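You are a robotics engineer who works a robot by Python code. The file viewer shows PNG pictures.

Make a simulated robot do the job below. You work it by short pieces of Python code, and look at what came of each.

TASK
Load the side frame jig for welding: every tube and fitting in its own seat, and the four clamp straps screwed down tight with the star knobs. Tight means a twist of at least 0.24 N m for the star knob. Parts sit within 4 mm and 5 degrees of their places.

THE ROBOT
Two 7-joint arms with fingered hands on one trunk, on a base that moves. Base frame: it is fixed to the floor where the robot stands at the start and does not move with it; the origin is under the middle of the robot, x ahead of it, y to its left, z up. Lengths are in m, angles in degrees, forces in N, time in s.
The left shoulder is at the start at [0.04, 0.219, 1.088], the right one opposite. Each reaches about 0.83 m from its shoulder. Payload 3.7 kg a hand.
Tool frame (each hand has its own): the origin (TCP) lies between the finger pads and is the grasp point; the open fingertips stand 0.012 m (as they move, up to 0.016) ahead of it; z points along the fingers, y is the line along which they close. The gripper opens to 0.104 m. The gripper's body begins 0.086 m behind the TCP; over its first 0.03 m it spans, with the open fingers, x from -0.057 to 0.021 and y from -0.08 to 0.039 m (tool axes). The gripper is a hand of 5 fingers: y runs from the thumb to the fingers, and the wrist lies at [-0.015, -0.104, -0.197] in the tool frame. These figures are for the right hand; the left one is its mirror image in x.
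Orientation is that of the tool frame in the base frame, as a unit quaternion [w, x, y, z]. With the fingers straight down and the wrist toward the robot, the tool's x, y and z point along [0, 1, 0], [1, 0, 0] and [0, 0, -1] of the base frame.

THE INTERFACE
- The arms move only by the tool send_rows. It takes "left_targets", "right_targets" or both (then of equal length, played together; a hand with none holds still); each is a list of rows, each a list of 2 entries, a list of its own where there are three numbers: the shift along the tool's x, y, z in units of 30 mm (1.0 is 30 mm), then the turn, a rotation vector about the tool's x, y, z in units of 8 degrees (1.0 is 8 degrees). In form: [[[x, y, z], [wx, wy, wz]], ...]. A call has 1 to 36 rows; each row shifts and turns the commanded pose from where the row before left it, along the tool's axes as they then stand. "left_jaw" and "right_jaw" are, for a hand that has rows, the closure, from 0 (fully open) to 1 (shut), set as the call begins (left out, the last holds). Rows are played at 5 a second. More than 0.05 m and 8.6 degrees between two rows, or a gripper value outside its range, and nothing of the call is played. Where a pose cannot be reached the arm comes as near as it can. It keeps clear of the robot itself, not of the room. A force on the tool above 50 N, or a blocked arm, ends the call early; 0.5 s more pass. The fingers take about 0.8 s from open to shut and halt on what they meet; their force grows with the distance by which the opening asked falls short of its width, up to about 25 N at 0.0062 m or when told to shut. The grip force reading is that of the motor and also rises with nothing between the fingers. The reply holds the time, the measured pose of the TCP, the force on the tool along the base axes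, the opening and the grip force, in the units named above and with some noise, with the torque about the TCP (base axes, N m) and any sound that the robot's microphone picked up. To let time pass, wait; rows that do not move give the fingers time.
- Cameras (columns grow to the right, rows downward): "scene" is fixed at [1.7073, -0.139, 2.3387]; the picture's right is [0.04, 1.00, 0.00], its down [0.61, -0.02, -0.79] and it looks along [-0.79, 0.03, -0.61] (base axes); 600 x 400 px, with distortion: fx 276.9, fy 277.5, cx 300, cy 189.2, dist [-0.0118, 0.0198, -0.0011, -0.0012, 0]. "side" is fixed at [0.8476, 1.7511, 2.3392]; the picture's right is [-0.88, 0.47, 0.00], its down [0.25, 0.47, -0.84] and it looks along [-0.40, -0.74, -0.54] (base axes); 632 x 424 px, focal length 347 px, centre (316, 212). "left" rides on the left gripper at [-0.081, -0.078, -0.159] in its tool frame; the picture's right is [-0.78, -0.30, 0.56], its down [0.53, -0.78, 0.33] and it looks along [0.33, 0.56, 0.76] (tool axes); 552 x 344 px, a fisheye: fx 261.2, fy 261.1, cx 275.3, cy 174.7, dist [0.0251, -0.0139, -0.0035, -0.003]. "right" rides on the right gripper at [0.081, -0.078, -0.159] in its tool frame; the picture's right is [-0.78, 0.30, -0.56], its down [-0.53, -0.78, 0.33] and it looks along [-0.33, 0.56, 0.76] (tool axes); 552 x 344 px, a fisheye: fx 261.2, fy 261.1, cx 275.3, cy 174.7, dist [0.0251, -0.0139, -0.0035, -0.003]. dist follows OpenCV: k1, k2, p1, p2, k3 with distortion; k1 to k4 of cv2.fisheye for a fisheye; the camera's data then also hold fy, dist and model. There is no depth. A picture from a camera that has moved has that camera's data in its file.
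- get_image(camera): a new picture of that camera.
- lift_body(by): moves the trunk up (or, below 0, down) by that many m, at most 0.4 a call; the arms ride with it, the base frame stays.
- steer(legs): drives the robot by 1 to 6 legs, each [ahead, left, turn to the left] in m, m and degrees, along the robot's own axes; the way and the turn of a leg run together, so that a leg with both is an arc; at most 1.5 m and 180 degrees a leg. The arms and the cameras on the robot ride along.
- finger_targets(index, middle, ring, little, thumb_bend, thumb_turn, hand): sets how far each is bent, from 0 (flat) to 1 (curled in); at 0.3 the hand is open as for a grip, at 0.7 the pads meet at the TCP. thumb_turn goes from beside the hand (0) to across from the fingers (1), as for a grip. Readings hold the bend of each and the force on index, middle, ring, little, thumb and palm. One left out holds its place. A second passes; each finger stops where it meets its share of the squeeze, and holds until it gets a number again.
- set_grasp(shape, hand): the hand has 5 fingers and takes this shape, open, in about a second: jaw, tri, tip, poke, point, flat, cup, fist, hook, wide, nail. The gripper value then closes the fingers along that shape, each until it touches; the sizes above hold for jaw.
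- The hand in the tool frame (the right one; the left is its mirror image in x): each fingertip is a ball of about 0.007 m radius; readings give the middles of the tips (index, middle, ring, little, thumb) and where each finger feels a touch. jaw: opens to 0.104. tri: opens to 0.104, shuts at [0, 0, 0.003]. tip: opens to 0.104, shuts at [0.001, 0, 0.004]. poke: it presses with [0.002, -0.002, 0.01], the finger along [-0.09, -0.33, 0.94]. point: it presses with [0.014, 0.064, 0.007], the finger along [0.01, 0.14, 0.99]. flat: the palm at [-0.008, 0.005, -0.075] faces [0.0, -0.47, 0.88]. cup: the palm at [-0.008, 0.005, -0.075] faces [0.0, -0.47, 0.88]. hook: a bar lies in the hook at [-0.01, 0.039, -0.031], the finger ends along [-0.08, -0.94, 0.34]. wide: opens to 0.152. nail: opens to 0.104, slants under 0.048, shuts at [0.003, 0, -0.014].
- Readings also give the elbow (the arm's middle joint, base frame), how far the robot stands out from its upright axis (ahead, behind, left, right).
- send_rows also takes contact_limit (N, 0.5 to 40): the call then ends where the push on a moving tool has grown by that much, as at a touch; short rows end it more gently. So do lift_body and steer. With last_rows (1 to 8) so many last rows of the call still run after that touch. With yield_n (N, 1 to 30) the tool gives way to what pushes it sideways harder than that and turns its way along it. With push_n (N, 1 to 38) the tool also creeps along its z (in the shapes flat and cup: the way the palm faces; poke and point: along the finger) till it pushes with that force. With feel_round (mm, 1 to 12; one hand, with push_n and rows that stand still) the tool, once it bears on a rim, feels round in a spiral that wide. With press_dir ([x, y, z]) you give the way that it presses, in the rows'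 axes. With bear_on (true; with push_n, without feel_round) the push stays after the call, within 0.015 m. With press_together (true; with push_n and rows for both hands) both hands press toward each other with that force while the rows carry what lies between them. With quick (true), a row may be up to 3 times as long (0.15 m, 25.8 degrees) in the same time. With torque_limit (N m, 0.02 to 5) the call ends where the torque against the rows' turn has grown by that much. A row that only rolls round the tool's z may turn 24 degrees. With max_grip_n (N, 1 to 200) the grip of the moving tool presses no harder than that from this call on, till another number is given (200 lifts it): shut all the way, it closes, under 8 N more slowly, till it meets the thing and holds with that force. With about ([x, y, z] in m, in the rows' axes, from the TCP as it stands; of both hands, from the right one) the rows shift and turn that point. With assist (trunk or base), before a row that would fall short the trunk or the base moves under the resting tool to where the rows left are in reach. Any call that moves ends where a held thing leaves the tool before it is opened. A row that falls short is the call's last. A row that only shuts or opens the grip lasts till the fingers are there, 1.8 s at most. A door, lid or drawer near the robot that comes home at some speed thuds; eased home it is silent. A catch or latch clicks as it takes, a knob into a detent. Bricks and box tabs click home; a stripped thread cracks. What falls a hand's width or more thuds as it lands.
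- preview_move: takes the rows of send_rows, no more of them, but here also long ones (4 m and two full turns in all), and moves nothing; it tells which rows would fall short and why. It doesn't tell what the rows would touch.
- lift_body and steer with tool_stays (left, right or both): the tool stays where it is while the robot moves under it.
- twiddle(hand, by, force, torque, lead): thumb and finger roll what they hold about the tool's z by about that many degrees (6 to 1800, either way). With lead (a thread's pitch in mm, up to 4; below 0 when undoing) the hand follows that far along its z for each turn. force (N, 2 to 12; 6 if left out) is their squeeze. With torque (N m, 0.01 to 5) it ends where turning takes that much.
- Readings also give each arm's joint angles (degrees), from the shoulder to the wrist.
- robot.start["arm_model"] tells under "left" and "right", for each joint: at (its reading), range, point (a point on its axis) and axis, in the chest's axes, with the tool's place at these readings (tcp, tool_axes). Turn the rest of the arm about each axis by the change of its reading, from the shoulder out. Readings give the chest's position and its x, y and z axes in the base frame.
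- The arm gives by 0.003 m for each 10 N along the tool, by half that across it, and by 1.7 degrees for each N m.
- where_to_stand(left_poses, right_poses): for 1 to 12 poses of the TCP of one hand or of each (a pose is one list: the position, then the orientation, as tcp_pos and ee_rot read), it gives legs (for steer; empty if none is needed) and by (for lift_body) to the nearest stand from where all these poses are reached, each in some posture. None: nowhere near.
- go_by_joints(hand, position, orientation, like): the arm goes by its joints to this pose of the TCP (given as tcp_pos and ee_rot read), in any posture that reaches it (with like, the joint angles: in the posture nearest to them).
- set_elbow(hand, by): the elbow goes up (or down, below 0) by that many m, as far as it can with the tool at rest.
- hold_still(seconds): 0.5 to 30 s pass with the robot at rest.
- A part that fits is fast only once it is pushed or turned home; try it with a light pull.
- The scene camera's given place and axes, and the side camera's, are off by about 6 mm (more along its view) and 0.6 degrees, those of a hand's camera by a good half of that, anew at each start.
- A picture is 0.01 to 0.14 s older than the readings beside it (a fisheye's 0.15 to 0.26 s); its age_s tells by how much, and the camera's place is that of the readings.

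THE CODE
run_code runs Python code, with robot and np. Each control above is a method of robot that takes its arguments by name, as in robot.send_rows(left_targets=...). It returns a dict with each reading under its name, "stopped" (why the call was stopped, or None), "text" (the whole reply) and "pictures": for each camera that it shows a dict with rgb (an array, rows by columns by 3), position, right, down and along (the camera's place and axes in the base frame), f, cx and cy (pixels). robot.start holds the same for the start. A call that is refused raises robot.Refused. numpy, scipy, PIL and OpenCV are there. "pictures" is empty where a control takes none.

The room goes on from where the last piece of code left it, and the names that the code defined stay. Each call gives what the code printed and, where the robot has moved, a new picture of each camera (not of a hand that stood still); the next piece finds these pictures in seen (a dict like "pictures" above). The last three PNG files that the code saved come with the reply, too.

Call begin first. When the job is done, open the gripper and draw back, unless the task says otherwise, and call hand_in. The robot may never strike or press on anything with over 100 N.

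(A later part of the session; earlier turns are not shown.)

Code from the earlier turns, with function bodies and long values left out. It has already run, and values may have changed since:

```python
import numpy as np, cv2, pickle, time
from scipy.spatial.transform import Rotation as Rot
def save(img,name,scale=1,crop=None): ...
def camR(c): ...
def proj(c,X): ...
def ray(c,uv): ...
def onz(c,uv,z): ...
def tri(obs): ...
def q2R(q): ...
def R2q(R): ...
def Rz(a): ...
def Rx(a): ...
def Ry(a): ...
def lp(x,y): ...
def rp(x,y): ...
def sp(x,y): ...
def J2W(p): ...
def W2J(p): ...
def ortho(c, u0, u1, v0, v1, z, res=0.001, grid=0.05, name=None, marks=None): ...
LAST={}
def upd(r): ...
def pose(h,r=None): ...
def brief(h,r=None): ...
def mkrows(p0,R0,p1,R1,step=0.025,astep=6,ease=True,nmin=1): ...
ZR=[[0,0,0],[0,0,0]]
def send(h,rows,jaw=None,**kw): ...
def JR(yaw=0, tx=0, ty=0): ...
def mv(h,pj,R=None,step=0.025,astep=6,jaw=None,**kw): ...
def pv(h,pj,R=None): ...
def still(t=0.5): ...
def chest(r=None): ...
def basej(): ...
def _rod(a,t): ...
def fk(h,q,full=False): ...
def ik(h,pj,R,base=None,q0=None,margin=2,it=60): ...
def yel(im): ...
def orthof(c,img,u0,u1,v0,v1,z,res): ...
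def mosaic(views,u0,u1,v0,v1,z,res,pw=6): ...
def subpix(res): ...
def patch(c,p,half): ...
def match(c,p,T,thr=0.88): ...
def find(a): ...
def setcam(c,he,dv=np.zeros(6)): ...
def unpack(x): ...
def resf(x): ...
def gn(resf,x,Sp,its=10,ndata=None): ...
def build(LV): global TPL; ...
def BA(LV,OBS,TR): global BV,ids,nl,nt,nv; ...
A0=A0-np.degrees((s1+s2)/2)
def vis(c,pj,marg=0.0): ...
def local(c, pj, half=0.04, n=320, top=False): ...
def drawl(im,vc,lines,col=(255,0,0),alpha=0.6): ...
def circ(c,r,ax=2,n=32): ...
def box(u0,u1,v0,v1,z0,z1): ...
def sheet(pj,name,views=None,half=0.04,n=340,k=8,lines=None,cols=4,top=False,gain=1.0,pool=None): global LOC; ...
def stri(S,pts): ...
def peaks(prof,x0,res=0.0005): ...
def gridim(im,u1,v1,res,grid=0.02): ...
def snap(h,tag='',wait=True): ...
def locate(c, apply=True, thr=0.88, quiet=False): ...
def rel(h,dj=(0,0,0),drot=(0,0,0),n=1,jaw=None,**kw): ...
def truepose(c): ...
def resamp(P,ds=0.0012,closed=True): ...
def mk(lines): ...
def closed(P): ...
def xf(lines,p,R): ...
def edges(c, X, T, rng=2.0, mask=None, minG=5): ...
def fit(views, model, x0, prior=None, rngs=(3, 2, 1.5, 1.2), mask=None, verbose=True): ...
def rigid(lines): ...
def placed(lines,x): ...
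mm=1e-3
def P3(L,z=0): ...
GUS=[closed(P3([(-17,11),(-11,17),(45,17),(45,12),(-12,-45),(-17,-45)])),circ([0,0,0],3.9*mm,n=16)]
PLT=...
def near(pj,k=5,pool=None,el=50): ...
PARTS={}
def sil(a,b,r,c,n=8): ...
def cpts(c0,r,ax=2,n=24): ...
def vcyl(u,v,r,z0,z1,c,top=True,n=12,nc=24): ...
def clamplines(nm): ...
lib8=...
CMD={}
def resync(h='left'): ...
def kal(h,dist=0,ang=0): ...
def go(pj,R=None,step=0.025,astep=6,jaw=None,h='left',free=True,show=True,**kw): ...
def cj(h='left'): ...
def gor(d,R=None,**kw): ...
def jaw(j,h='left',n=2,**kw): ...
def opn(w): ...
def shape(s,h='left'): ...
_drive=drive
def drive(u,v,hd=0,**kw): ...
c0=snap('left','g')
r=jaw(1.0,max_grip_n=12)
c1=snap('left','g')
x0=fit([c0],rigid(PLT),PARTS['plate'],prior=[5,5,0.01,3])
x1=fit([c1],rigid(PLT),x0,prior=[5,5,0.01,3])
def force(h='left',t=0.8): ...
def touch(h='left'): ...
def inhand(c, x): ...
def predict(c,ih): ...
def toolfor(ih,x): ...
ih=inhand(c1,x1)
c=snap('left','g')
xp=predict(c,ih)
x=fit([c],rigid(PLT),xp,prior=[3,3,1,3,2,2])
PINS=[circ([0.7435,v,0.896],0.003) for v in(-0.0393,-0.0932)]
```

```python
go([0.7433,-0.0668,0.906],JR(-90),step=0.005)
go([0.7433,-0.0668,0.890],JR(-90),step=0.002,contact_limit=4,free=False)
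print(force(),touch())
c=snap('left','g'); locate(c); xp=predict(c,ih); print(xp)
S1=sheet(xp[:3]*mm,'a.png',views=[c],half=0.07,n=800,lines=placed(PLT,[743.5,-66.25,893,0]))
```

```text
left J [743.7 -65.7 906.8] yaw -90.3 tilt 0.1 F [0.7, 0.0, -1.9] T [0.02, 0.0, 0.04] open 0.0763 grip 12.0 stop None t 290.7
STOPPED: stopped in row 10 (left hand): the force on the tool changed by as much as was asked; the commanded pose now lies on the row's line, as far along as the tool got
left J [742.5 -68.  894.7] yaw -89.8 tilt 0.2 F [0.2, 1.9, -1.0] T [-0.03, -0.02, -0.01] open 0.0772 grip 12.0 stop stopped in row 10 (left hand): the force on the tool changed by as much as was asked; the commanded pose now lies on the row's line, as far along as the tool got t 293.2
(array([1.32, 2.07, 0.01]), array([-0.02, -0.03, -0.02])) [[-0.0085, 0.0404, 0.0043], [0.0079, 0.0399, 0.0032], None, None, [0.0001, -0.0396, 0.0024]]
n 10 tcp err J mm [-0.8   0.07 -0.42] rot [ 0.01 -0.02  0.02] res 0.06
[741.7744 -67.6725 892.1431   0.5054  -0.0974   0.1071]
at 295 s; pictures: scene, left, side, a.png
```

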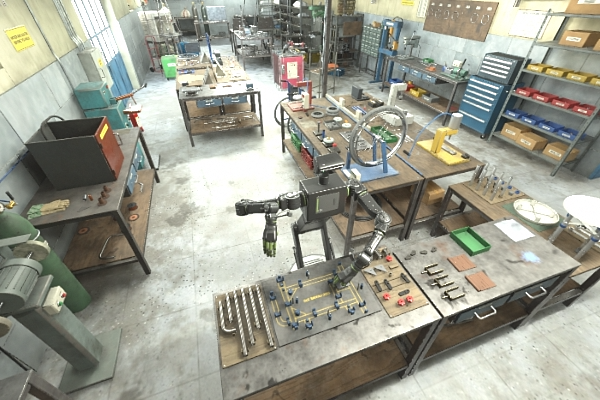

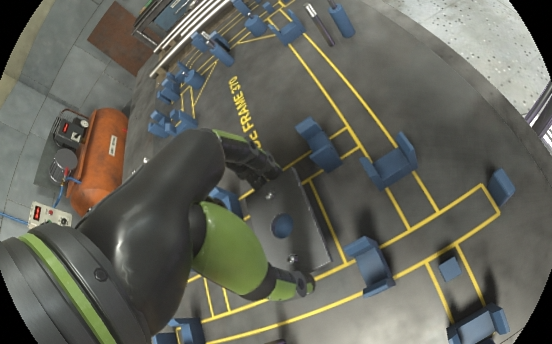

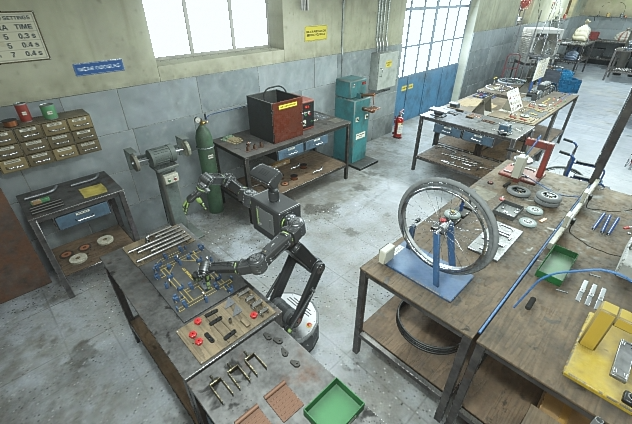

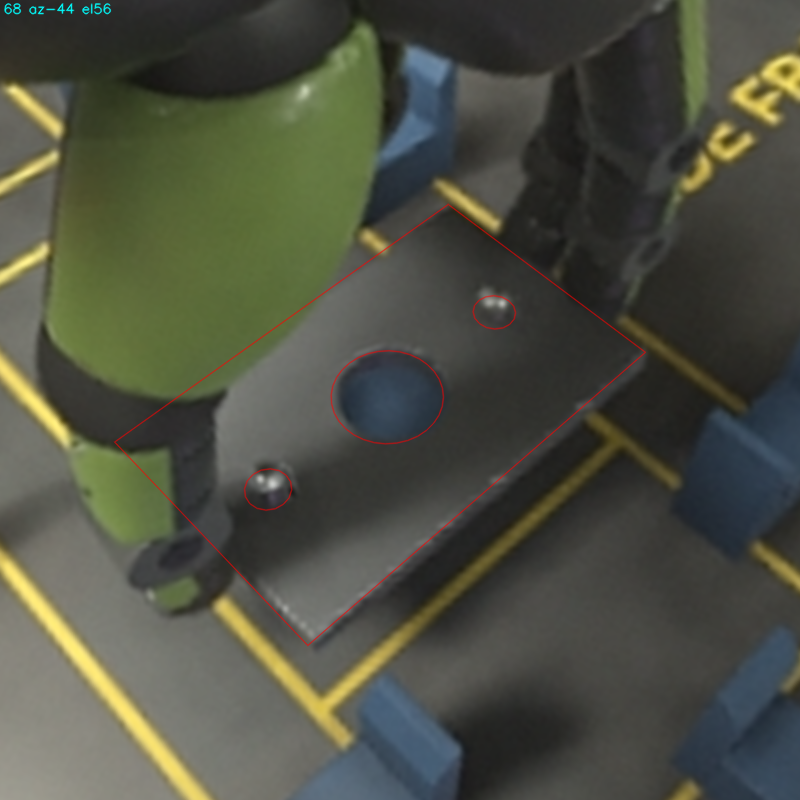

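```python
gor([0.0007,0.001,-0.001],free=False)
jaw(opn(92)); gor([0,0,0.03],step=0.01); gor([0,0,0.05])
c=snap('left','g'); locate(c)
x=fit([c],rigid(PLT),[743.5,-66.25,892.5,0],prior=[3,3,0.01,3])
S1=sheet([0.7435,-0.066,0.893],'a.png',views=[c],half=0.06,n=600,lines=placed(PLT,x))
def ikpath(h,poses,base=None,q0=None):
    q=q0; out=[]
    for pj,R in poses:
        q,e=ik(h,pj,R,base,q); out.append((q,e))
    return out
for bv in (-0.3,-0.2,-0.1):
  for hd in (0,20,40):
    o=ikpath('left',[([0.713,0.147,0.88],JR(y)) for y in (0,30,60,90,110,135)],base=[0.225,bv,1.2,hd],q0=[70,30,-70,90,50,-80,40])
    print(bv,hd,o[-1])
```

```text
left J [742.6 -67.8 894.2] yaw -89.8 tilt 0.2 F [0.5, 1.4, 2.1] T [0.02, -0.01, -0.03] open 0.0771 grip 12.2 stop None t 295.1
open 0.0918 grip 0.1 ff [0.1, 0.0, 0.0, 0.0, 0.0, 0.0] F [0.0, 0.5, -0.5] tips [[-8.7, 52.5, 3.8], [9.3, 54.3, 4.0], [25.5, -6.6, -54.9], [35.7, -8.2, -62.9], [0.1, -53.8, 2.7]]
left J [743.8 -66.7 922.8] yaw -89.7 tilt 0.2 F [0.0, -0.1, 0.3] T [0.02, -0.03, 0.0] open 0.0918 grip 0.0 stop None t 298.1
left J [742.1 -65.4 972.8] yaw -89.7 tilt 0.3 F [0.6, -0.3, 0.3] T [-0.03, 0.04, 0.01] open 0.0918 grip 0.0 stop None t 298.9
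n 11 tcp err J mm [0.32 0.69 0.03] rot [ 0.04 -0.02 -0.04] res 0.05
fit [743.1  -66.77 892.5    0.29] n 302 med 0.21
-0.3 0 (array([  71.6,   43.8,  -80.5,   60.3,   61.9, -113. ,  148.9]), np.float64(0.0))
-0.3 20 (array([ 77.5,  -4.9, -56.2,   4. ,  23.6, -98.8, 122.9]), np.float64(6.2))
-0.3 40 (array([ 77.7, -21. , -83.1,   8.2,  46.3, -89.8, 125.1]), np.float64(56.5))
-0.2 0 (array([  77.8,   36.9,  -92.8,   67.3,   75.9, -113. ,  165.4]), np.float64(0.0))
-0.2 20 (array([  74.8,   -4.3,  -76.2,   23.9,   47.3, -111.4,  139.8]), np.float64(0.0))
-0.2 40 (array([ 77.5, -21. , -90. ,  23.8,  56.8, -99.2, 138.6]), np.float64(49.1))
-0.1 0 (array([  80.8,   23.4,  -99. ,   60.5,   85.7, -113. ,  170. ]), np.float64(15.7))
-0.1 20 (array([  77. ,  -14. ,  -90.4,   22.6,   65. , -112.2,  150.4]), np.float64(0.1))
-0.1 40 (array([  76.5,  -21. ,  -90. ,   39.2,   61.6, -104.2,  152.9]), np.float64(59.9))
at 299 s; pictures: scene, left, side, a.png
```

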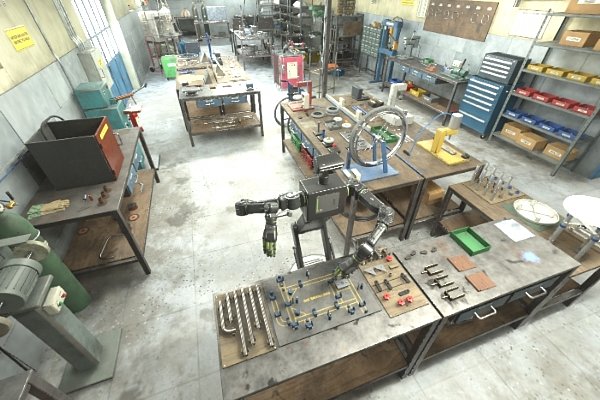

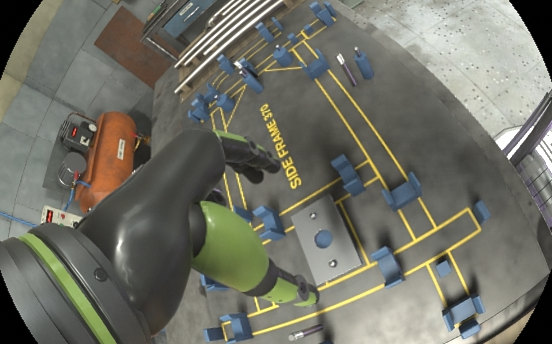

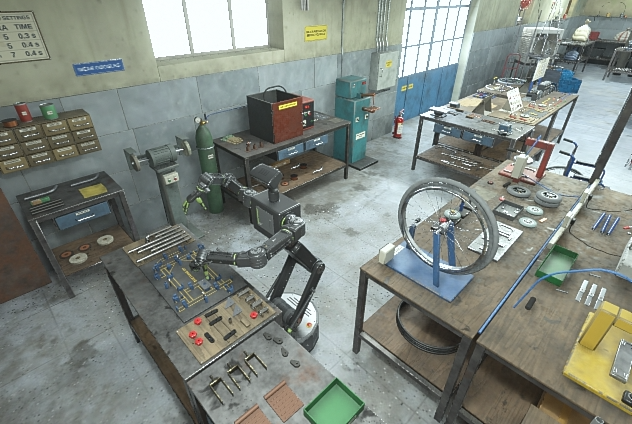

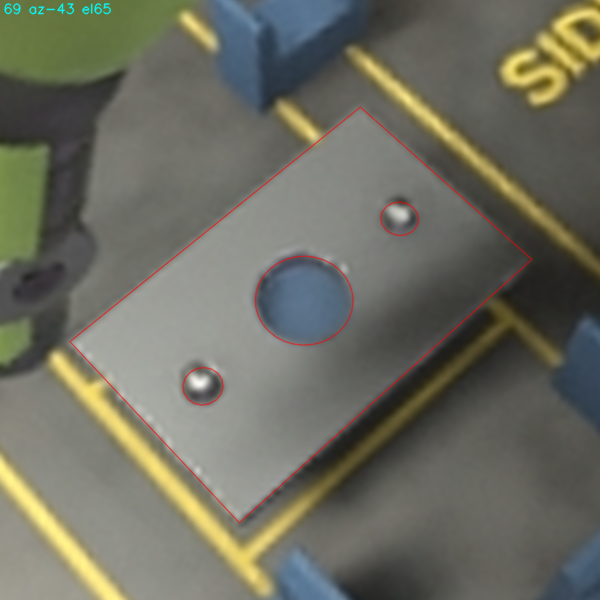

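```python
DONE={'plate':x}
ax=np.array([1,-1,0])/np.sqrt(2)
pg=np.array([*PARTS['g1'][:2],0])*mm+ax*1.75*mm
go([0.72,0.05,0.99],JR(-70),jaw=opn(56)); go([pg[0],pg[1],0.97],JR(-45.2)); go([pg[0],pg[1],0.905],JR(-45.2))
c=snap('left','g'); x=fit([c],rigid(GUS),PARTS['g1'],prior=[5,5,0.01,3])
go([pg[0],pg[1],0.8805],step=0.008,contact_limit=5)
c0=snap('left','g'); x0=fit([c0],rigid(GUS),PARTS['g1'],prior=[5,5,0.01,3]); print(inhand(c0,x0)[0]*1e3,LAST['left_fingertips'])
S1=sheet(PARTS['g1'][:3]*mm,'a.png',views=[c0],half=0.06,n=700,lines=placed(GUS,x0))
```

```text
left J [719.7  51.3 991. ] yaw -70.1 tilt 0.6 F [0.1, -0.7, -0.3] T [-0.02, 0.0, -0.01] open 0.0564 grip 0.1 stop None t 301.2
left J [711.2 224.3 970. ] yaw -45.2 tilt 0.3 F [-0.4, -0.4, -0.8] T [0.0, 0.02, -0.01] open 0.0564 grip 0.2 stop None t 304.1
left J [709.4 225.4 905.1] yaw -45.3 tilt 0.3 F [0.7, 0.0, 0.5] T [0.0, 0.02, 0.0] open 0.0564 grip 0.1 stop None t 305.6
fit [708.1  227.11 879.95  -0.15] n 161 med 0.24
left J [709.8 224.4 879.7] yaw -45.3 tilt 0.3 F [-0.2, 0.4, -0.2] T [-0.02, 0.01, 0.01] open 0.0564 grip 0.0 stop None t 307.8
fit [710.2  226.57 879.95   0.5 ] n 131 med 0.15
[ 1.7685 -1.3938 -0.2466] [[-0.0089, 0.0346, 0.0045], [0.0085, 0.035, 0.0046], [0.0255, -0.0066, -0.0549], [0.0361, -0.0087, -0.0618], [0.0, -0.0359, 0.0032]]
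at 308 s; pictures: scene, left, side, a.png
```

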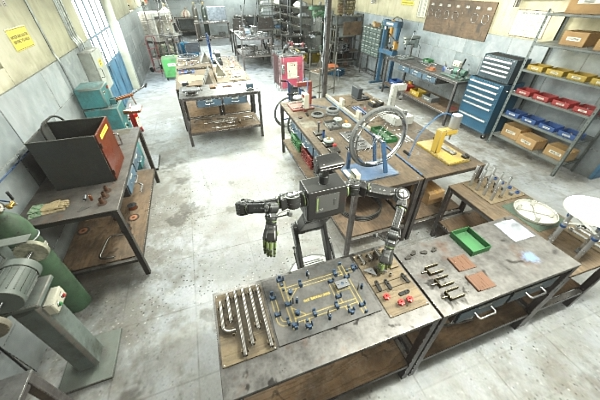

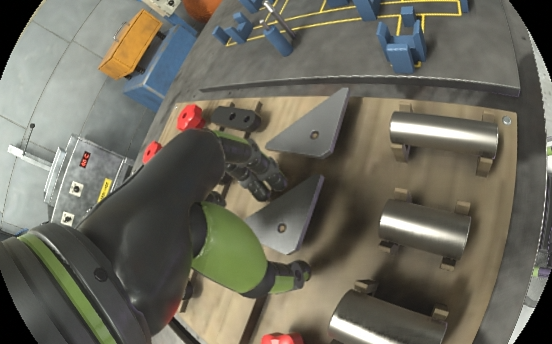

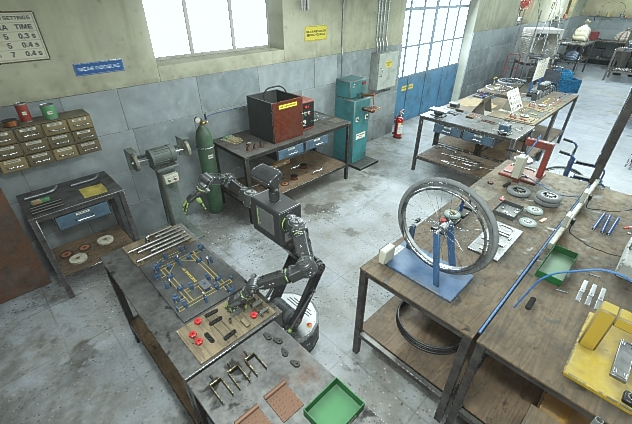

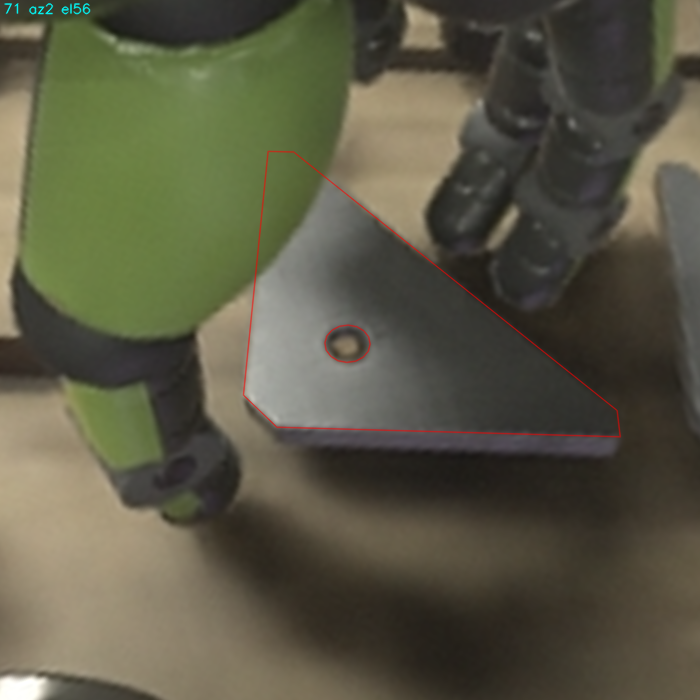

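```python
gor([0.0009,0.0009,0.0])
c0=snap('left','g'); x0=fit([c0],rigid(GUS),PARTS['g1'],prior=[5,5,0.01,3]); print(inhand(c0,x0)[0]*1e3)
jaw(opn(47)); r=jaw(1.0,max_grip_n=10); print(touch())
c1=snap('left','g'); x1=fit([c1],rigid(GUS),x0,prior=[5,5,0.01,3]); ih=inhand(c1,x1); print(ih)
gor([0,0,0.02],step=0.005); print(force(),touch())
gor([0,0,0.08])
c=snap('left','g'); xp=predict(c,ih); print(xp); x=fit([c],rigid(GUS),xp,prior=[3,3,1,3,2,2])
S1=sheet(xp[:3]*mm,'a.png',views=[c],half=0.06,n=700,lines=placed(GUS,x))
```

```text
left J [712. 226. 879.] yaw -45.4 tilt 0.3 F [0.4, -0.2, -0.4] T [-0.03, -0.02, 0.0] open 0.0564 grip 0.1 stop None t 309.0
fit [709.02 226.32 879.95   0.52] n 134 med 0.19
[-1.4828 -1.9619 -0.9657]
open 0.0466 grip 0.0 ff [0.0, 0.0, 0.0, 0.0, 0.1, 0.1] F [-0.6, -0.1, -0.6] tips [[-8.9, 29.7, 3.6], [9.1, 31.1, 3.0], [25.5, -6.6, -54.9], [36.1, -8.7, -62.1], [0.4, -31.4, 3.0]]
open 0.0395 grip 10.8 ff [4.7, 3.9, 0.1, 0.0, 8.7, 0.0] F [0.5, -0.1, 0.5] tips [[-7.7, 25.6, 4.2], [9.2, 27.0, 3.4], [25.2, -7.0, -58.7], [35.9, -8.5, -65.0], [0.5, -27.4, 3.3]]
[[-0.0078, 0.0211, 0.0045], [0.0084, 0.0213, 0.0041], None, None, [-0.0003, -0.0224, 0.0029]]
fit [709.68 225.8  879.95   0.22] n 122 med 0.26
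(array([-0.0007, -0.0014, -0.0003]), array([[ 0.7146,  0.6995,  0.0052],
       [ 0.6995, -0.7146,  0.0031],
       [ 0.0058,  0.0014, -1.    ]]))
left J [712.3 226.  899. ] yaw -45.1 tilt 0.3 F [0.8, -0.2, -2.0] T [-0.01, 0.03, 0.02] open 0.0386 grip 9.5 stop None t 313.7
(array([ 0.07, -0.04, -0.8 ]), array([-0.01, -0.02, -0.02])) [[-0.0078, 0.0213, 0.0034], [0.0093, 0.0208, 0.0035], None, None, [-0.0008, -0.022, 0.0035]]
left J [712.3 225.6 980.5] yaw -45.3 tilt 0.2 F [0.1, 0.2, -1.2] T [-0.02, 0.02, 0.0] open 0.0386 grip 9.6 stop None t 316.0
[709.8222 227.3263 979.3584   0.3168  -0.3057   0.2782]
fit [710.64 227.28 978.89   0.32   0.75  -0.78] n 133 med 0.22
at 317 s; pictures: scene, left, side, a.png
```

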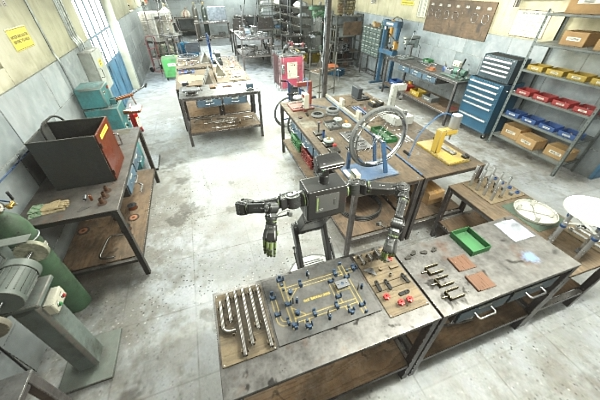

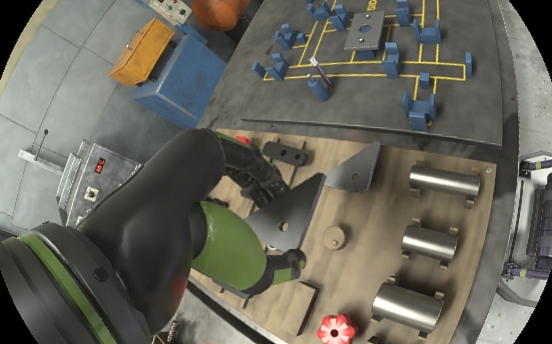

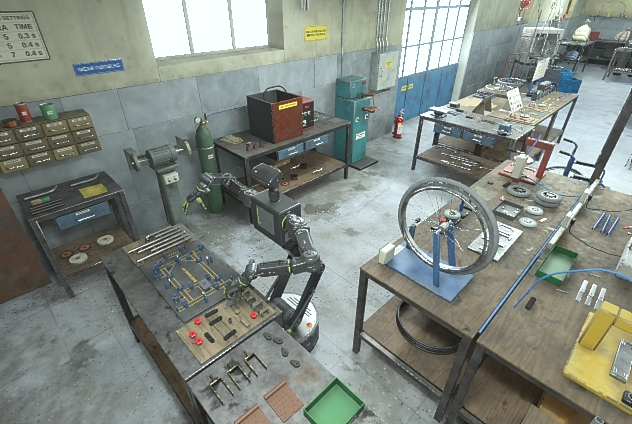

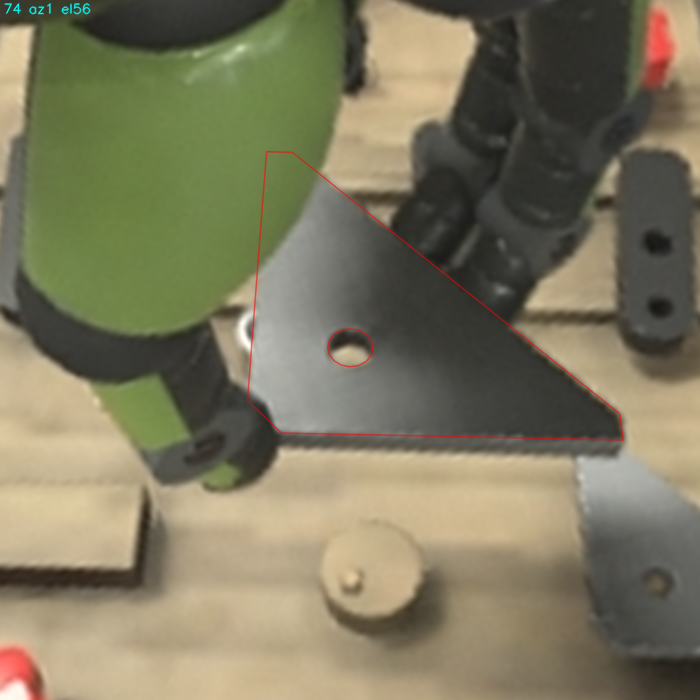

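```python
ih=inhand(c,x)
gor([0.0,0,0.02])
drive(0.215,-0.56)
TG=[682.8,-379.0,893.0,90]
p,R=toolfor(ih,TG); print(p)
go([p[0],p[1],0.99],R); go([p[0],p[1],0.912],R); print(LAST['left_joint angles'])
c=snap('left','g'); locate(c); xp=predict(c,ih); print(xp,touch())
x=fit([c],rigid(GUS),xp,prior=[3,3,1,3,2,2])
S1=sheet(xp[:3]*mm,'a.png',views=[c],half=0.06,n=700,lines=placed(GUS,x)+[circ([0.6828,-0.379,0.896],0.003)])
```

```text
left J [710.2 225.4 999.5] yaw -45.2 tilt 0.2 F [-0.4, 0.0, -1.0] T [0.02, -0.01, 0.03] open 0.0386 grip 10.1 stop None t 317.2
base [ 0.2201 -0.5588  0.1703] None
[ 0.6832 -0.3783  0.8932]
left J [ 683.7 -379.1  989.5] yaw 44.2 tilt 1.0 F [-0.6, 0.2, -0.2] T [-0.01, 0.03, 0.0] open 0.0393 grip 9.7 stop None t 325.5
left J [ 683.8 -377.7  914. ] yaw 44.7 tilt 1.4 F [0.0, 0.1, -1.0] T [-0.02, -0.01, 0.03] open 0.0393 grip 9.6 stop None t 327.1
[87.1, 36.9, -107.1, 114.9, 48.6, -95.5, 127.8]
n 7 tcp err J mm [-0.14  0.23  0.29] rot [ 0.02 -0.01  0.04] res 0.07
[ 683.0617 -378.4266  914.1787   90.3229    0.1301   -0.2889] [[-0.0081, 0.0219, 0.0035], [0.0089, 0.0206, 0.0038], None, None, [0.0008, -0.0216, 0.003]]
fit [ 683.57 -379.6   913.18   90.34   -1.71   -0.25] n 131 med 0.13
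at 328 s; pictures: scene, right, left, side, a.png
```

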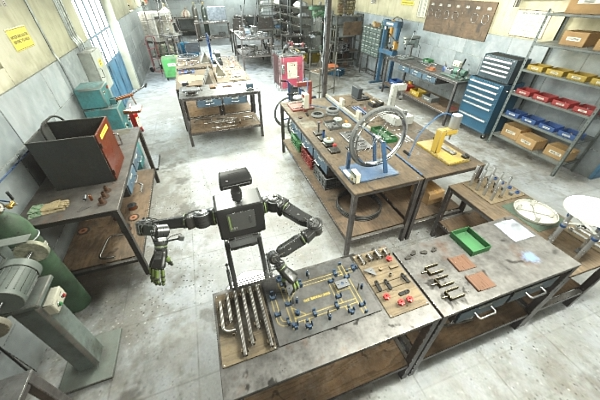

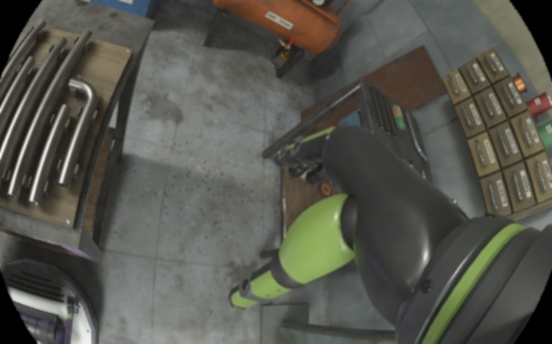

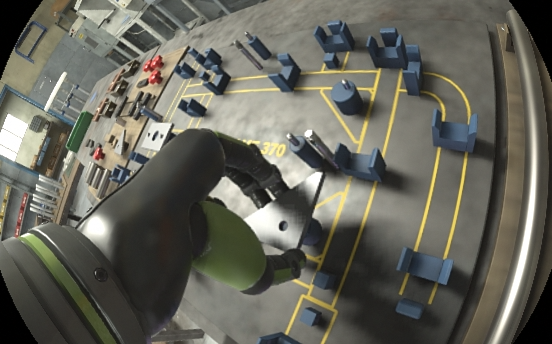

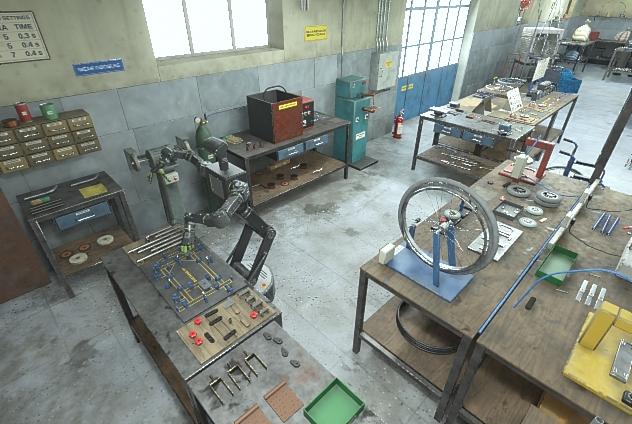

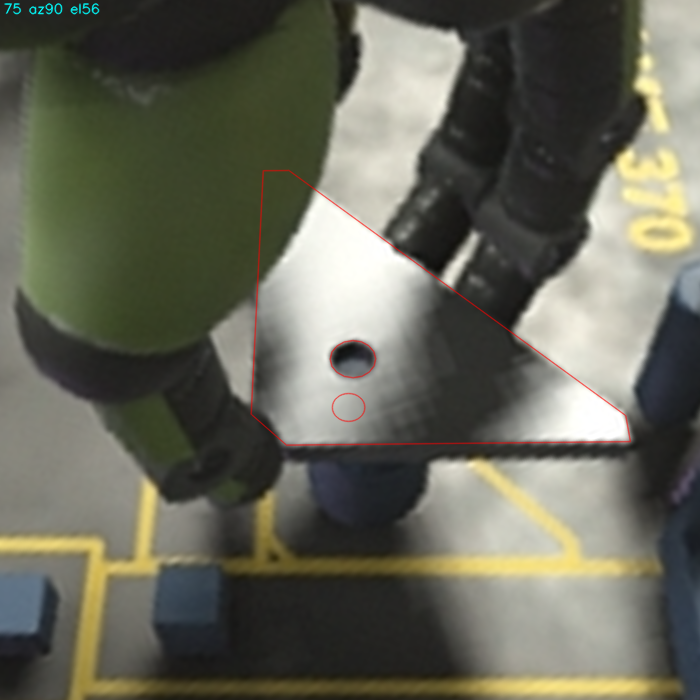

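```python
go([0.6829,-0.3774,0.905],JR(44.4),step=0.005)
go([0.6829,-0.3774,0.889],step=0.002,contact_limit=3,free=False)
print(force(),touch())
c=snap('left','g'); locate(c); xp=predict(c,ih); print(xp)
S1=sheet(xp[:3]*mm,'a.png',views=[c],half=0.06,n=700,lines=placed(GUS,[682.8,-379,892.5,90]))
```

```text
left J [ 683.3 -378.1  905.8] yaw 44.7 tilt 0.3 F [-0.4, 0.2, -0.3] T [-0.04, 0.03, 0.02] open 0.0393 grip 10.0 stop None t 329.2
STOPPED: stopped in row 10 (left hand): the force on the tool changed by as much as was asked; the commanded pose now lies on the row's line, as far along as the tool got
left J [ 683.7 -377.3  891.9] yaw 44.7 tilt 0.3 F [-0.1, -0.1, 0.4] T [0.01, -0.03, 0.0] open 0.0395 grip 10.1 stop stopped in row 10 (left hand): the force on the tool changed by as much as was asked; the commanded pose now lies on the row's line, as far along as the tool got t 331.8
(array([ 0.17,  0.07, -0.23]), array([-0.04,  0.03,  0.05])) [[-0.009, 0.0204, 0.0042], [0.009, 0.021, 0.003], None, None, [-0.0002, -0.0219, 0.0037]]
n 7 tcp err J mm [-0.18 -0.57  0.79] rot [ 0.   -0.01 -0.01] res 0.05
[ 682.2019 -378.4554  894.0857   90.2661    0.5146    0.821 ]
at 333 s; pictures: scene, left, side, a.png
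```

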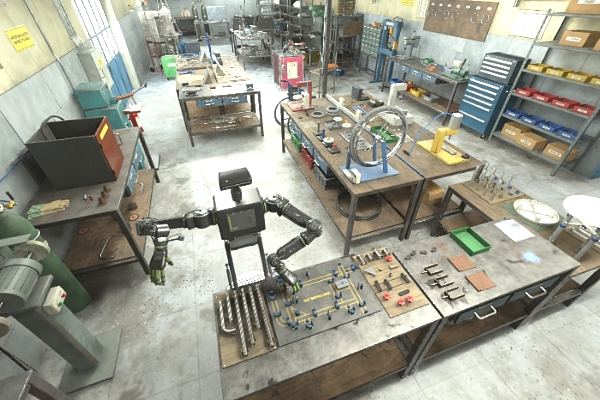

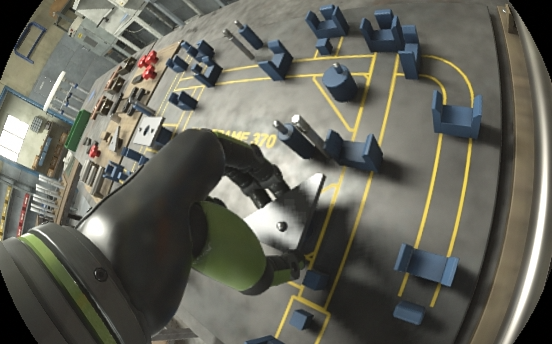

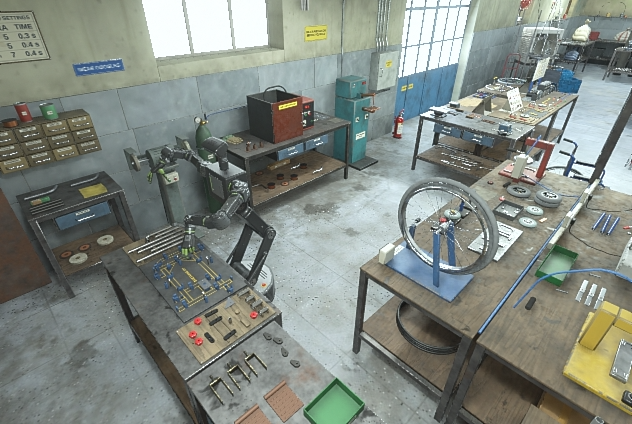

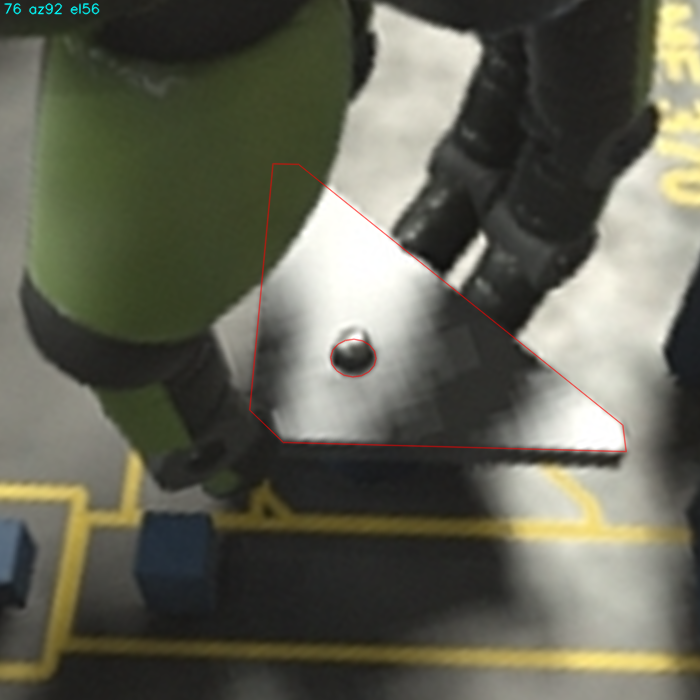

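```python
jaw(opn(52)); gor([0,0,0.03],step=0.01); go([0.70,-0.36,0.97],JR(20))
c=snap('left','g'); locate(c)
x=fit([c],rigid(GUS),[682.8,-379,892.5,90],prior=[3,3,0.01,3]); DONE['G1']=x
S1=sheet(x[:3]*mm,'a.png',views=[c],half=0.06,n=600,lines=placed(GUS,x))
go([0.72,-0.2,1.0],JR(30))
drive(0.225,-0.27)
shape('tip')
pg=np.array([*PARTS['g2'][:2],0])*mm+ax*1.75*mm
go([pg[0],pg[1],0.96],JR(60),jaw=opn(56)); print(LAST['left_joint angles'])
print(pv('left',[pg[0],pg[1],0.92],JR(135)))
```

```text
open 0.0518 grip 0.0 ff [0.0, 0.1, 0.0, 0.1, 0.0, 0.0] F [-0.1, 0.0, -0.8] tips [[-9.0, 33.8, 4.0], [9.0, 32.7, 3.6], [24.6, -7.6, -56.0], [36.9, -8.3, -62.9], [0.0, -34.2, 3.1]]
left J [ 684.2 -377.4  921.7] yaw 44.7 tilt 0.3 F [0.0, 0.0, 0.4] T [0.01, 0.01, 0.0] open 0.0519 grip 0.1 stop None t 336.0
left J [ 700.2 -360.6  969.9] yaw 19.8 tilt 0.3 F [0.3, 0.0, 0.1] T [-0.01, -0.03, -0.03] open 0.0519 grip 0.2 stop None t 337.8
n 11 tcp err J mm [ 0.23  0.51 -1.5 ] rot [0.01 0.01 0.  ] res 0.04
fit [ 683.02 -379.21  892.5    89.84] n 174 med 0.19
left J [ 719.5 -200.8  998.7] yaw 29.8 tilt 0.5 F [0.5, 0.2, 0.4] T [-0.03, -0.01, -0.02] open 0.0519 grip 0.0 stop None t 341.1
base [ 0.2249 -0.2691  0.0703] None
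left J [710.6 150.2 960.4] yaw 60.2 tilt 0.2 F [0.4, 0.5, 0.4] T [0.0, 0.0, -0.01] open 0.0563 grip 0.1 stop None t 347.2
[92.9, 66.6, -102.9, 105.8, 52.0, -87.5, 103.5]
every row is in reach
left fingertips at the last pose, as now bent (base frame): [[0.606, 0.364, 0.917], [0.636, 0.338, 0.968], [0.631, 0.322, 0.977], [0.627, 0.312, 0.983], [0.669, 0.33, 0.918]]
at 347 s; pictures: scene, right, left, side, a.png
```

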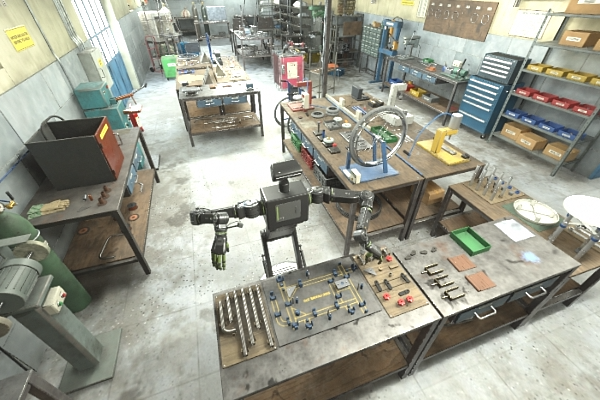

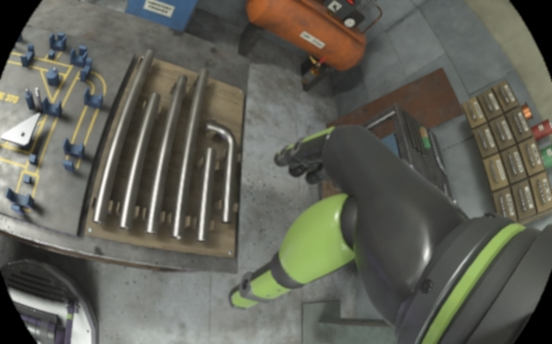

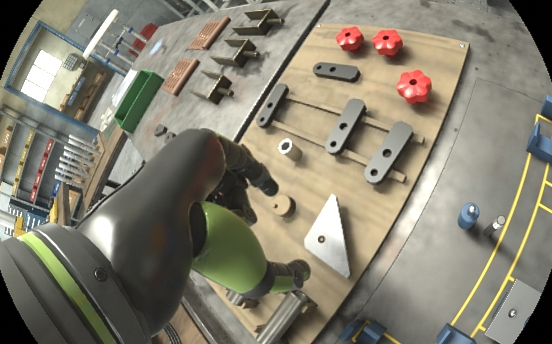

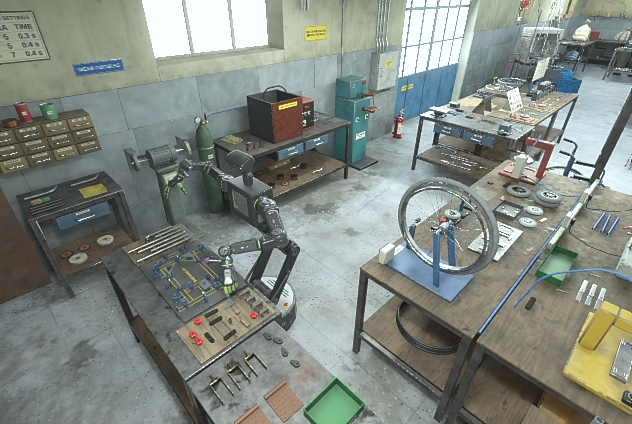

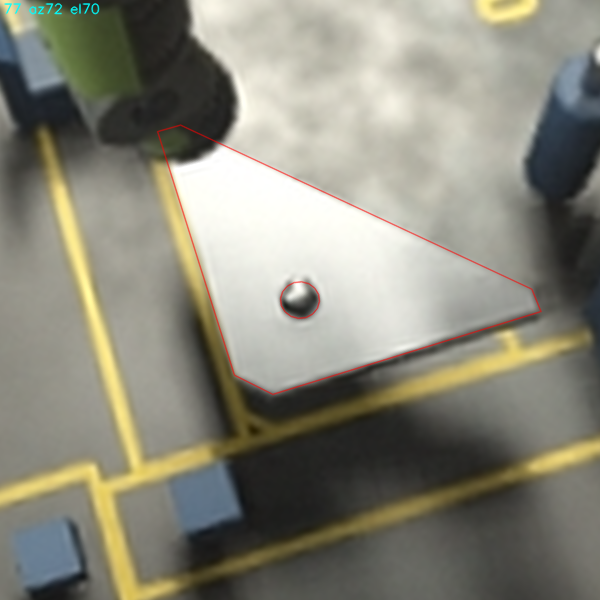

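```python
go([pg[0],pg[1],0.93],JR(134.9)); print(LAST['left_joint angles'],LAST['left_elbow'])
go([pg[0],pg[1],0.905])
c=snap('left','g'); x=fit([c],rigid(GUS),PARTS['g2'],prior=[5,5,0.01,3])
go([pg[0],pg[1],0.881],step=0.008,contact_limit=5)
c0=snap('left','g'); x0=fit([c0],rigid(GUS),PARTS['g2'],prior=[5,5,0.01,3]); print(inhand(c0,x0)[0]*1e3,LAST['left_fingertips'])
S1=sheet(PARTS['g2'][:3]*mm,'a.png',views=[c0],half=0.06,n=700,lines=placed(GUS,x0))
```

```text
left J [712.3 150.4 930.8] yaw 134.8 tilt 0.4 F [-0.1, 0.2, -0.7] T [-0.02, -0.03, 0.0] open 0.0563 grip 0.0 stop None t 350.6
[88.6, 45.0, -103.3, 68.7, 80.6, -110.4, 157.3] [0.4326, 0.2985, 1.1959]
left J [711.  151.2 904.8] yaw 134.7 tilt 0.4 F [0.0, 0.1, 0.5] T [0.01, 0.01, 0.0] open 0.0563 grip 0.0 stop None t 351.4
fit [707.95 150.88 880.36   0.15] n 148 med 0.22
left J [710.5 149.2 882.3] yaw 134.7 tilt 0.4 F [-0.2, -0.5, 0.6] T [0.03, 0.01, -0.01] open 0.0563 grip 0.0 stop None t 353.4
fit [708.37 151.1  880.36  -0.16] n 137 med 0.22
[0.0945 2.9381 2.0192] [[0.0004, 0.0347, 0.004], [0.0092, -0.0038, -0.0464], [0.0248, -0.0072, -0.0565], [0.0357, -0.0085, -0.062], [0.0002, -0.0356, 0.0026]]
at 354 s; pictures: scene, left, side, a.png
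```

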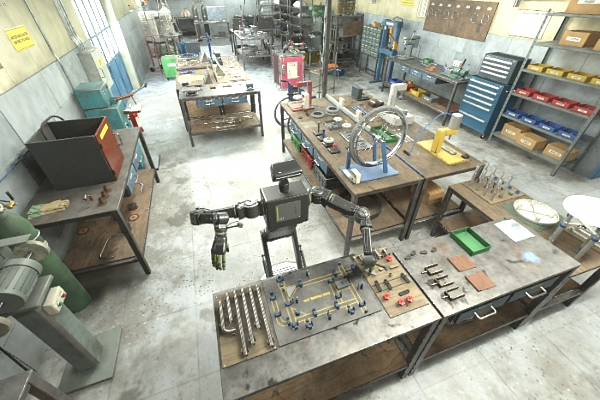

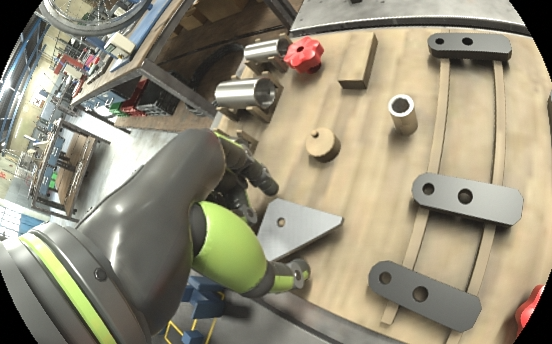

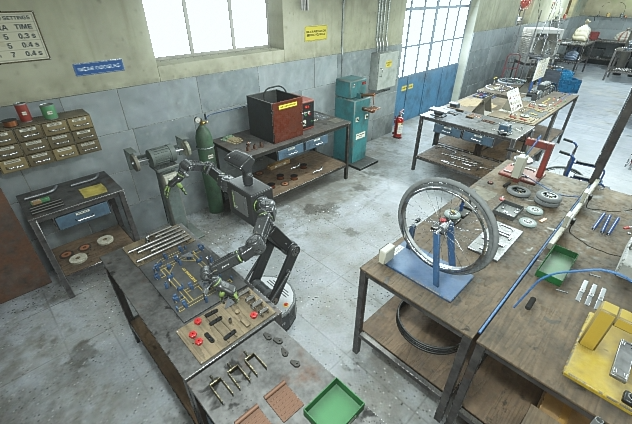

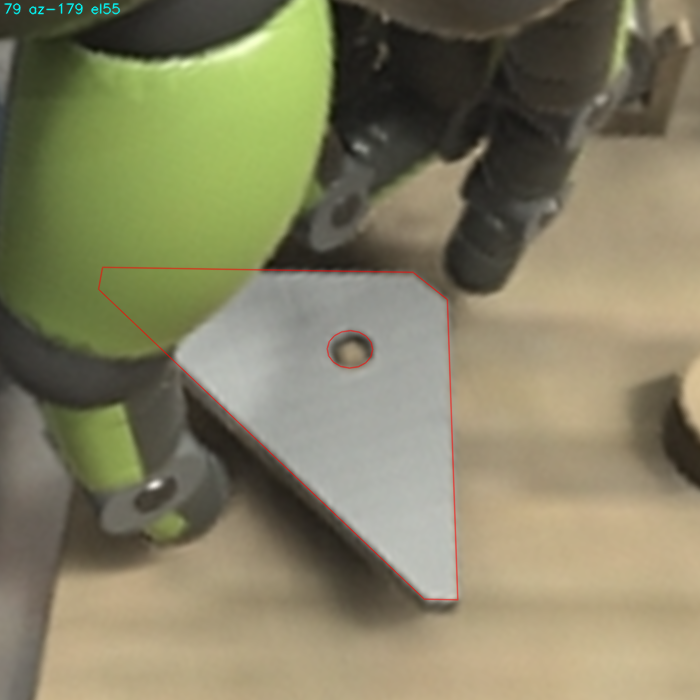

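```python
jaw(opn(48)); r=jaw(1.0,max_grip_n=10); print(touch())
c1=snap('left','g'); x1=fit([c1],rigid(GUS),x0,prior=[5,5,0.01,3]); ih=inhand(c1,x1); print(ih)
gor([0,0,0.02],step=0.005); print(force(),touch())
gor([0,0,0.05])
c=snap('left','g'); xp=predict(c,ih); print(xp); x=fit([c],rigid(GUS),xp,prior=[3,3,1,3,4,4])
S1=sheet(xp[:3]*mm,'a.png',views=[c],half=0.06,n=700,lines=placed(GUS,x))
```

```text
open 0.0475 grip 0.0 ff [0.1, 0.1, 0.1, 0.0, 0.0, 0.0] F [-1.1, 0.4, 0.7] tips [[0.2, 31.6, 3.9], [9.2, -3.8, -46.4], [25.0, -7.5, -56.2], [35.7, -8.5, -62.0], [0.0, -31.5, 3.4]]
open 0.0383 grip 9.5 ff [9.0, 0.0, 0.0, 0.0, 8.7, 0.0] F [-0.2, 0.1, -0.2] tips [[1.0, 26.3, 4.3], [8.6, -4.2, -55.2], [24.9, -6.9, -62.1], [35.2, -6.8, -68.1], [0.2, -26.9, 3.2]]
[[-0.0004, 0.0221, 0.0042], None, None, None, [-0.0003, -0.0217, 0.0028]]
fit [709.09 150.58 880.36  -0.14] n 126 med 0.22
(array([0.   , 0.002, 0.002]), array([[-0.709 , -0.7053, -0.0004],
       [-0.7052,  0.7089, -0.0072],
       [ 0.0053, -0.0048, -1.    ]]))
left J [711.1 149.1 902.6] yaw 134.7 tilt 0.4 F [0.5, -0.4, -1.6] T [-0.01, 0.02, 0.01] open 0.0382 grip 10.8 stop None t 358.9
(array([-0.21, -0.06, -0.8 ]), array([ 0.05, -0.02, -0.01])) [[0.0004, 0.0217, 0.0041], None, None, None, [0.0008, -0.0223, 0.0024]]
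left J [709.  151.8 951.7] yaw 134.8 tilt 0.1 F [-0.5, 0.5, -0.9] T [0.01, 0.01, 0.04] open 0.0382 grip 10.1 stop None t 360.5
[708.9719 151.9731 952.0703  -0.0853   0.1665   0.2779]
fit [707.68 151.8  948.47   0.12  -1.9    1.28] n 131 med 0.15
at 361 s; pictures: scene, left, side, a.png
```

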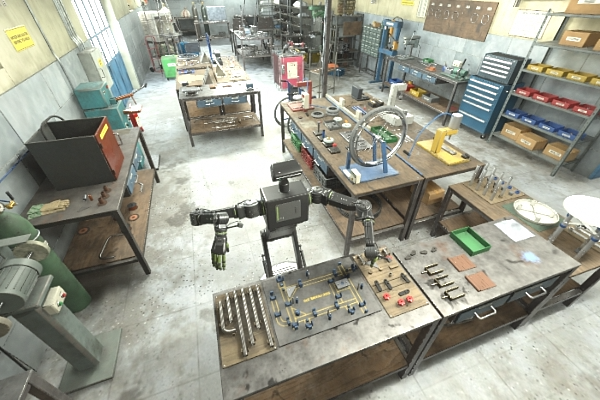

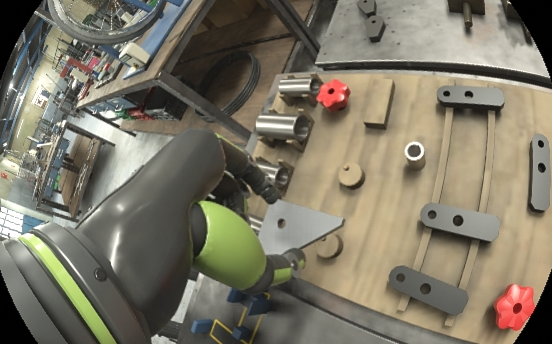

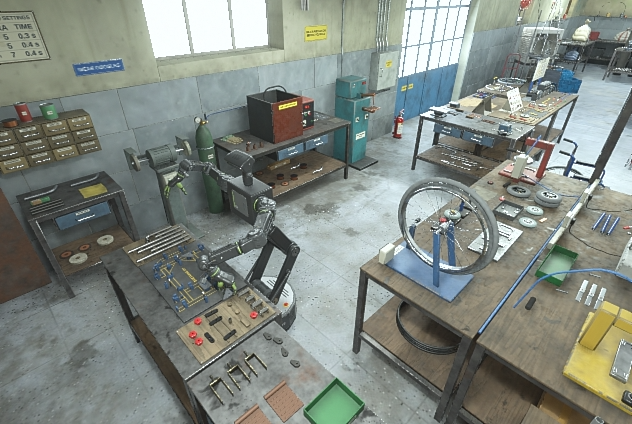

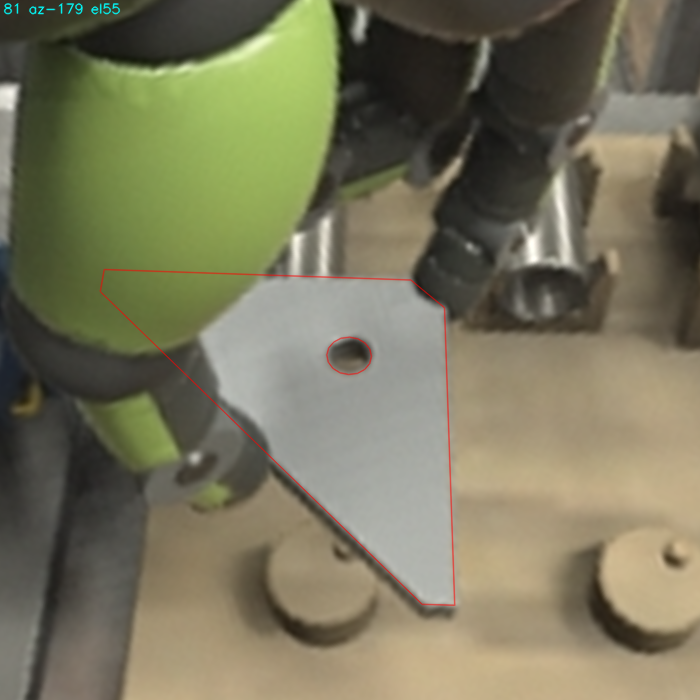

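```python
go([0.72,0.12,0.98],JR(90)); go([0.74,0.0,1.0],JR(20)); go([0.78,-0.1,1.0],JR(-45))
drive(0.225,-0.50)
TG=[824.1,-379.0,892.5,180]
p,R=toolfor(ih,TG); print(p); R=JR(-45.1)
go([p[0],p[1],0.99],R); go([p[0],p[1],0.915],R); print(LAST['left_joint angles'])
c=snap('left','g'); locate(c); xp=predict(c,ih); print(xp,touch())
x=fit([c],rigid(GUS),xp,prior=[3,3,0.1,3,0.5,0.5])
S1=sheet(xp[:3]*mm,'a.png',views=[c],half=0.06,n=700,lines=placed(GUS,x)+[circ([0.8241,-0.379,0.896],0.003)])
```

```text
left J [720.  117.2 981.5] yaw 90.0 tilt 0.2 F [0.0, 0.9, -0.5] T [0.0, -0.03, 0.0] open 0.0381 grip 10.4 stop None t 363.2
left J [738.5  -0.6 999.7] yaw 19.8 tilt 0.2 F [0.2, -0.6, -0.7] T [-0.01, 0.0, -0.01] open 0.0382 grip 10.4 stop None t 366.4
left J [ 781.1 -100.1  997.6] yaw -44.9 tilt 0.4 F [0.0, -0.9, -1.6] T [0.01, -0.03, 0.02] open 0.0382 grip 10.4 stop None t 369.5
base [ 0.2243 -0.4987 -0.2297] None
[ 0.8227 -0.3776  0.8945]
left J [ 823.5 -377.6  990.9] yaw -44.9 tilt 0.2 F [0.0, 0.1, -1.1] T [0.02, -0.01, -0.01] open 0.0378 grip 10.2 stop None t 374.3
left J [ 823.2 -379.2  916.3] yaw -45.4 tilt 0.3 F [-1.0, 1.0, -0.5] T [0.04, -0.02, -0.01] open 0.0378 grip 9.9 stop None t 375.9
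[89.7, 33.7, -108.2, 76.9, 96.8, -35.2, -4.4]
few landmarks 2
[ 824.6078 -380.2931  914.3648  179.758    -0.0837   -0.1384] [[-0.0012, 0.0218, 0.0039], None, None, None, [-0.0013, -0.0216, 0.0034]]
fit [ 823.68 -379.17  914.37  180.24   -0.11   -2.34] n 118 med 0.26
at 376 s; pictures: scene, right, left, side, a.png
```

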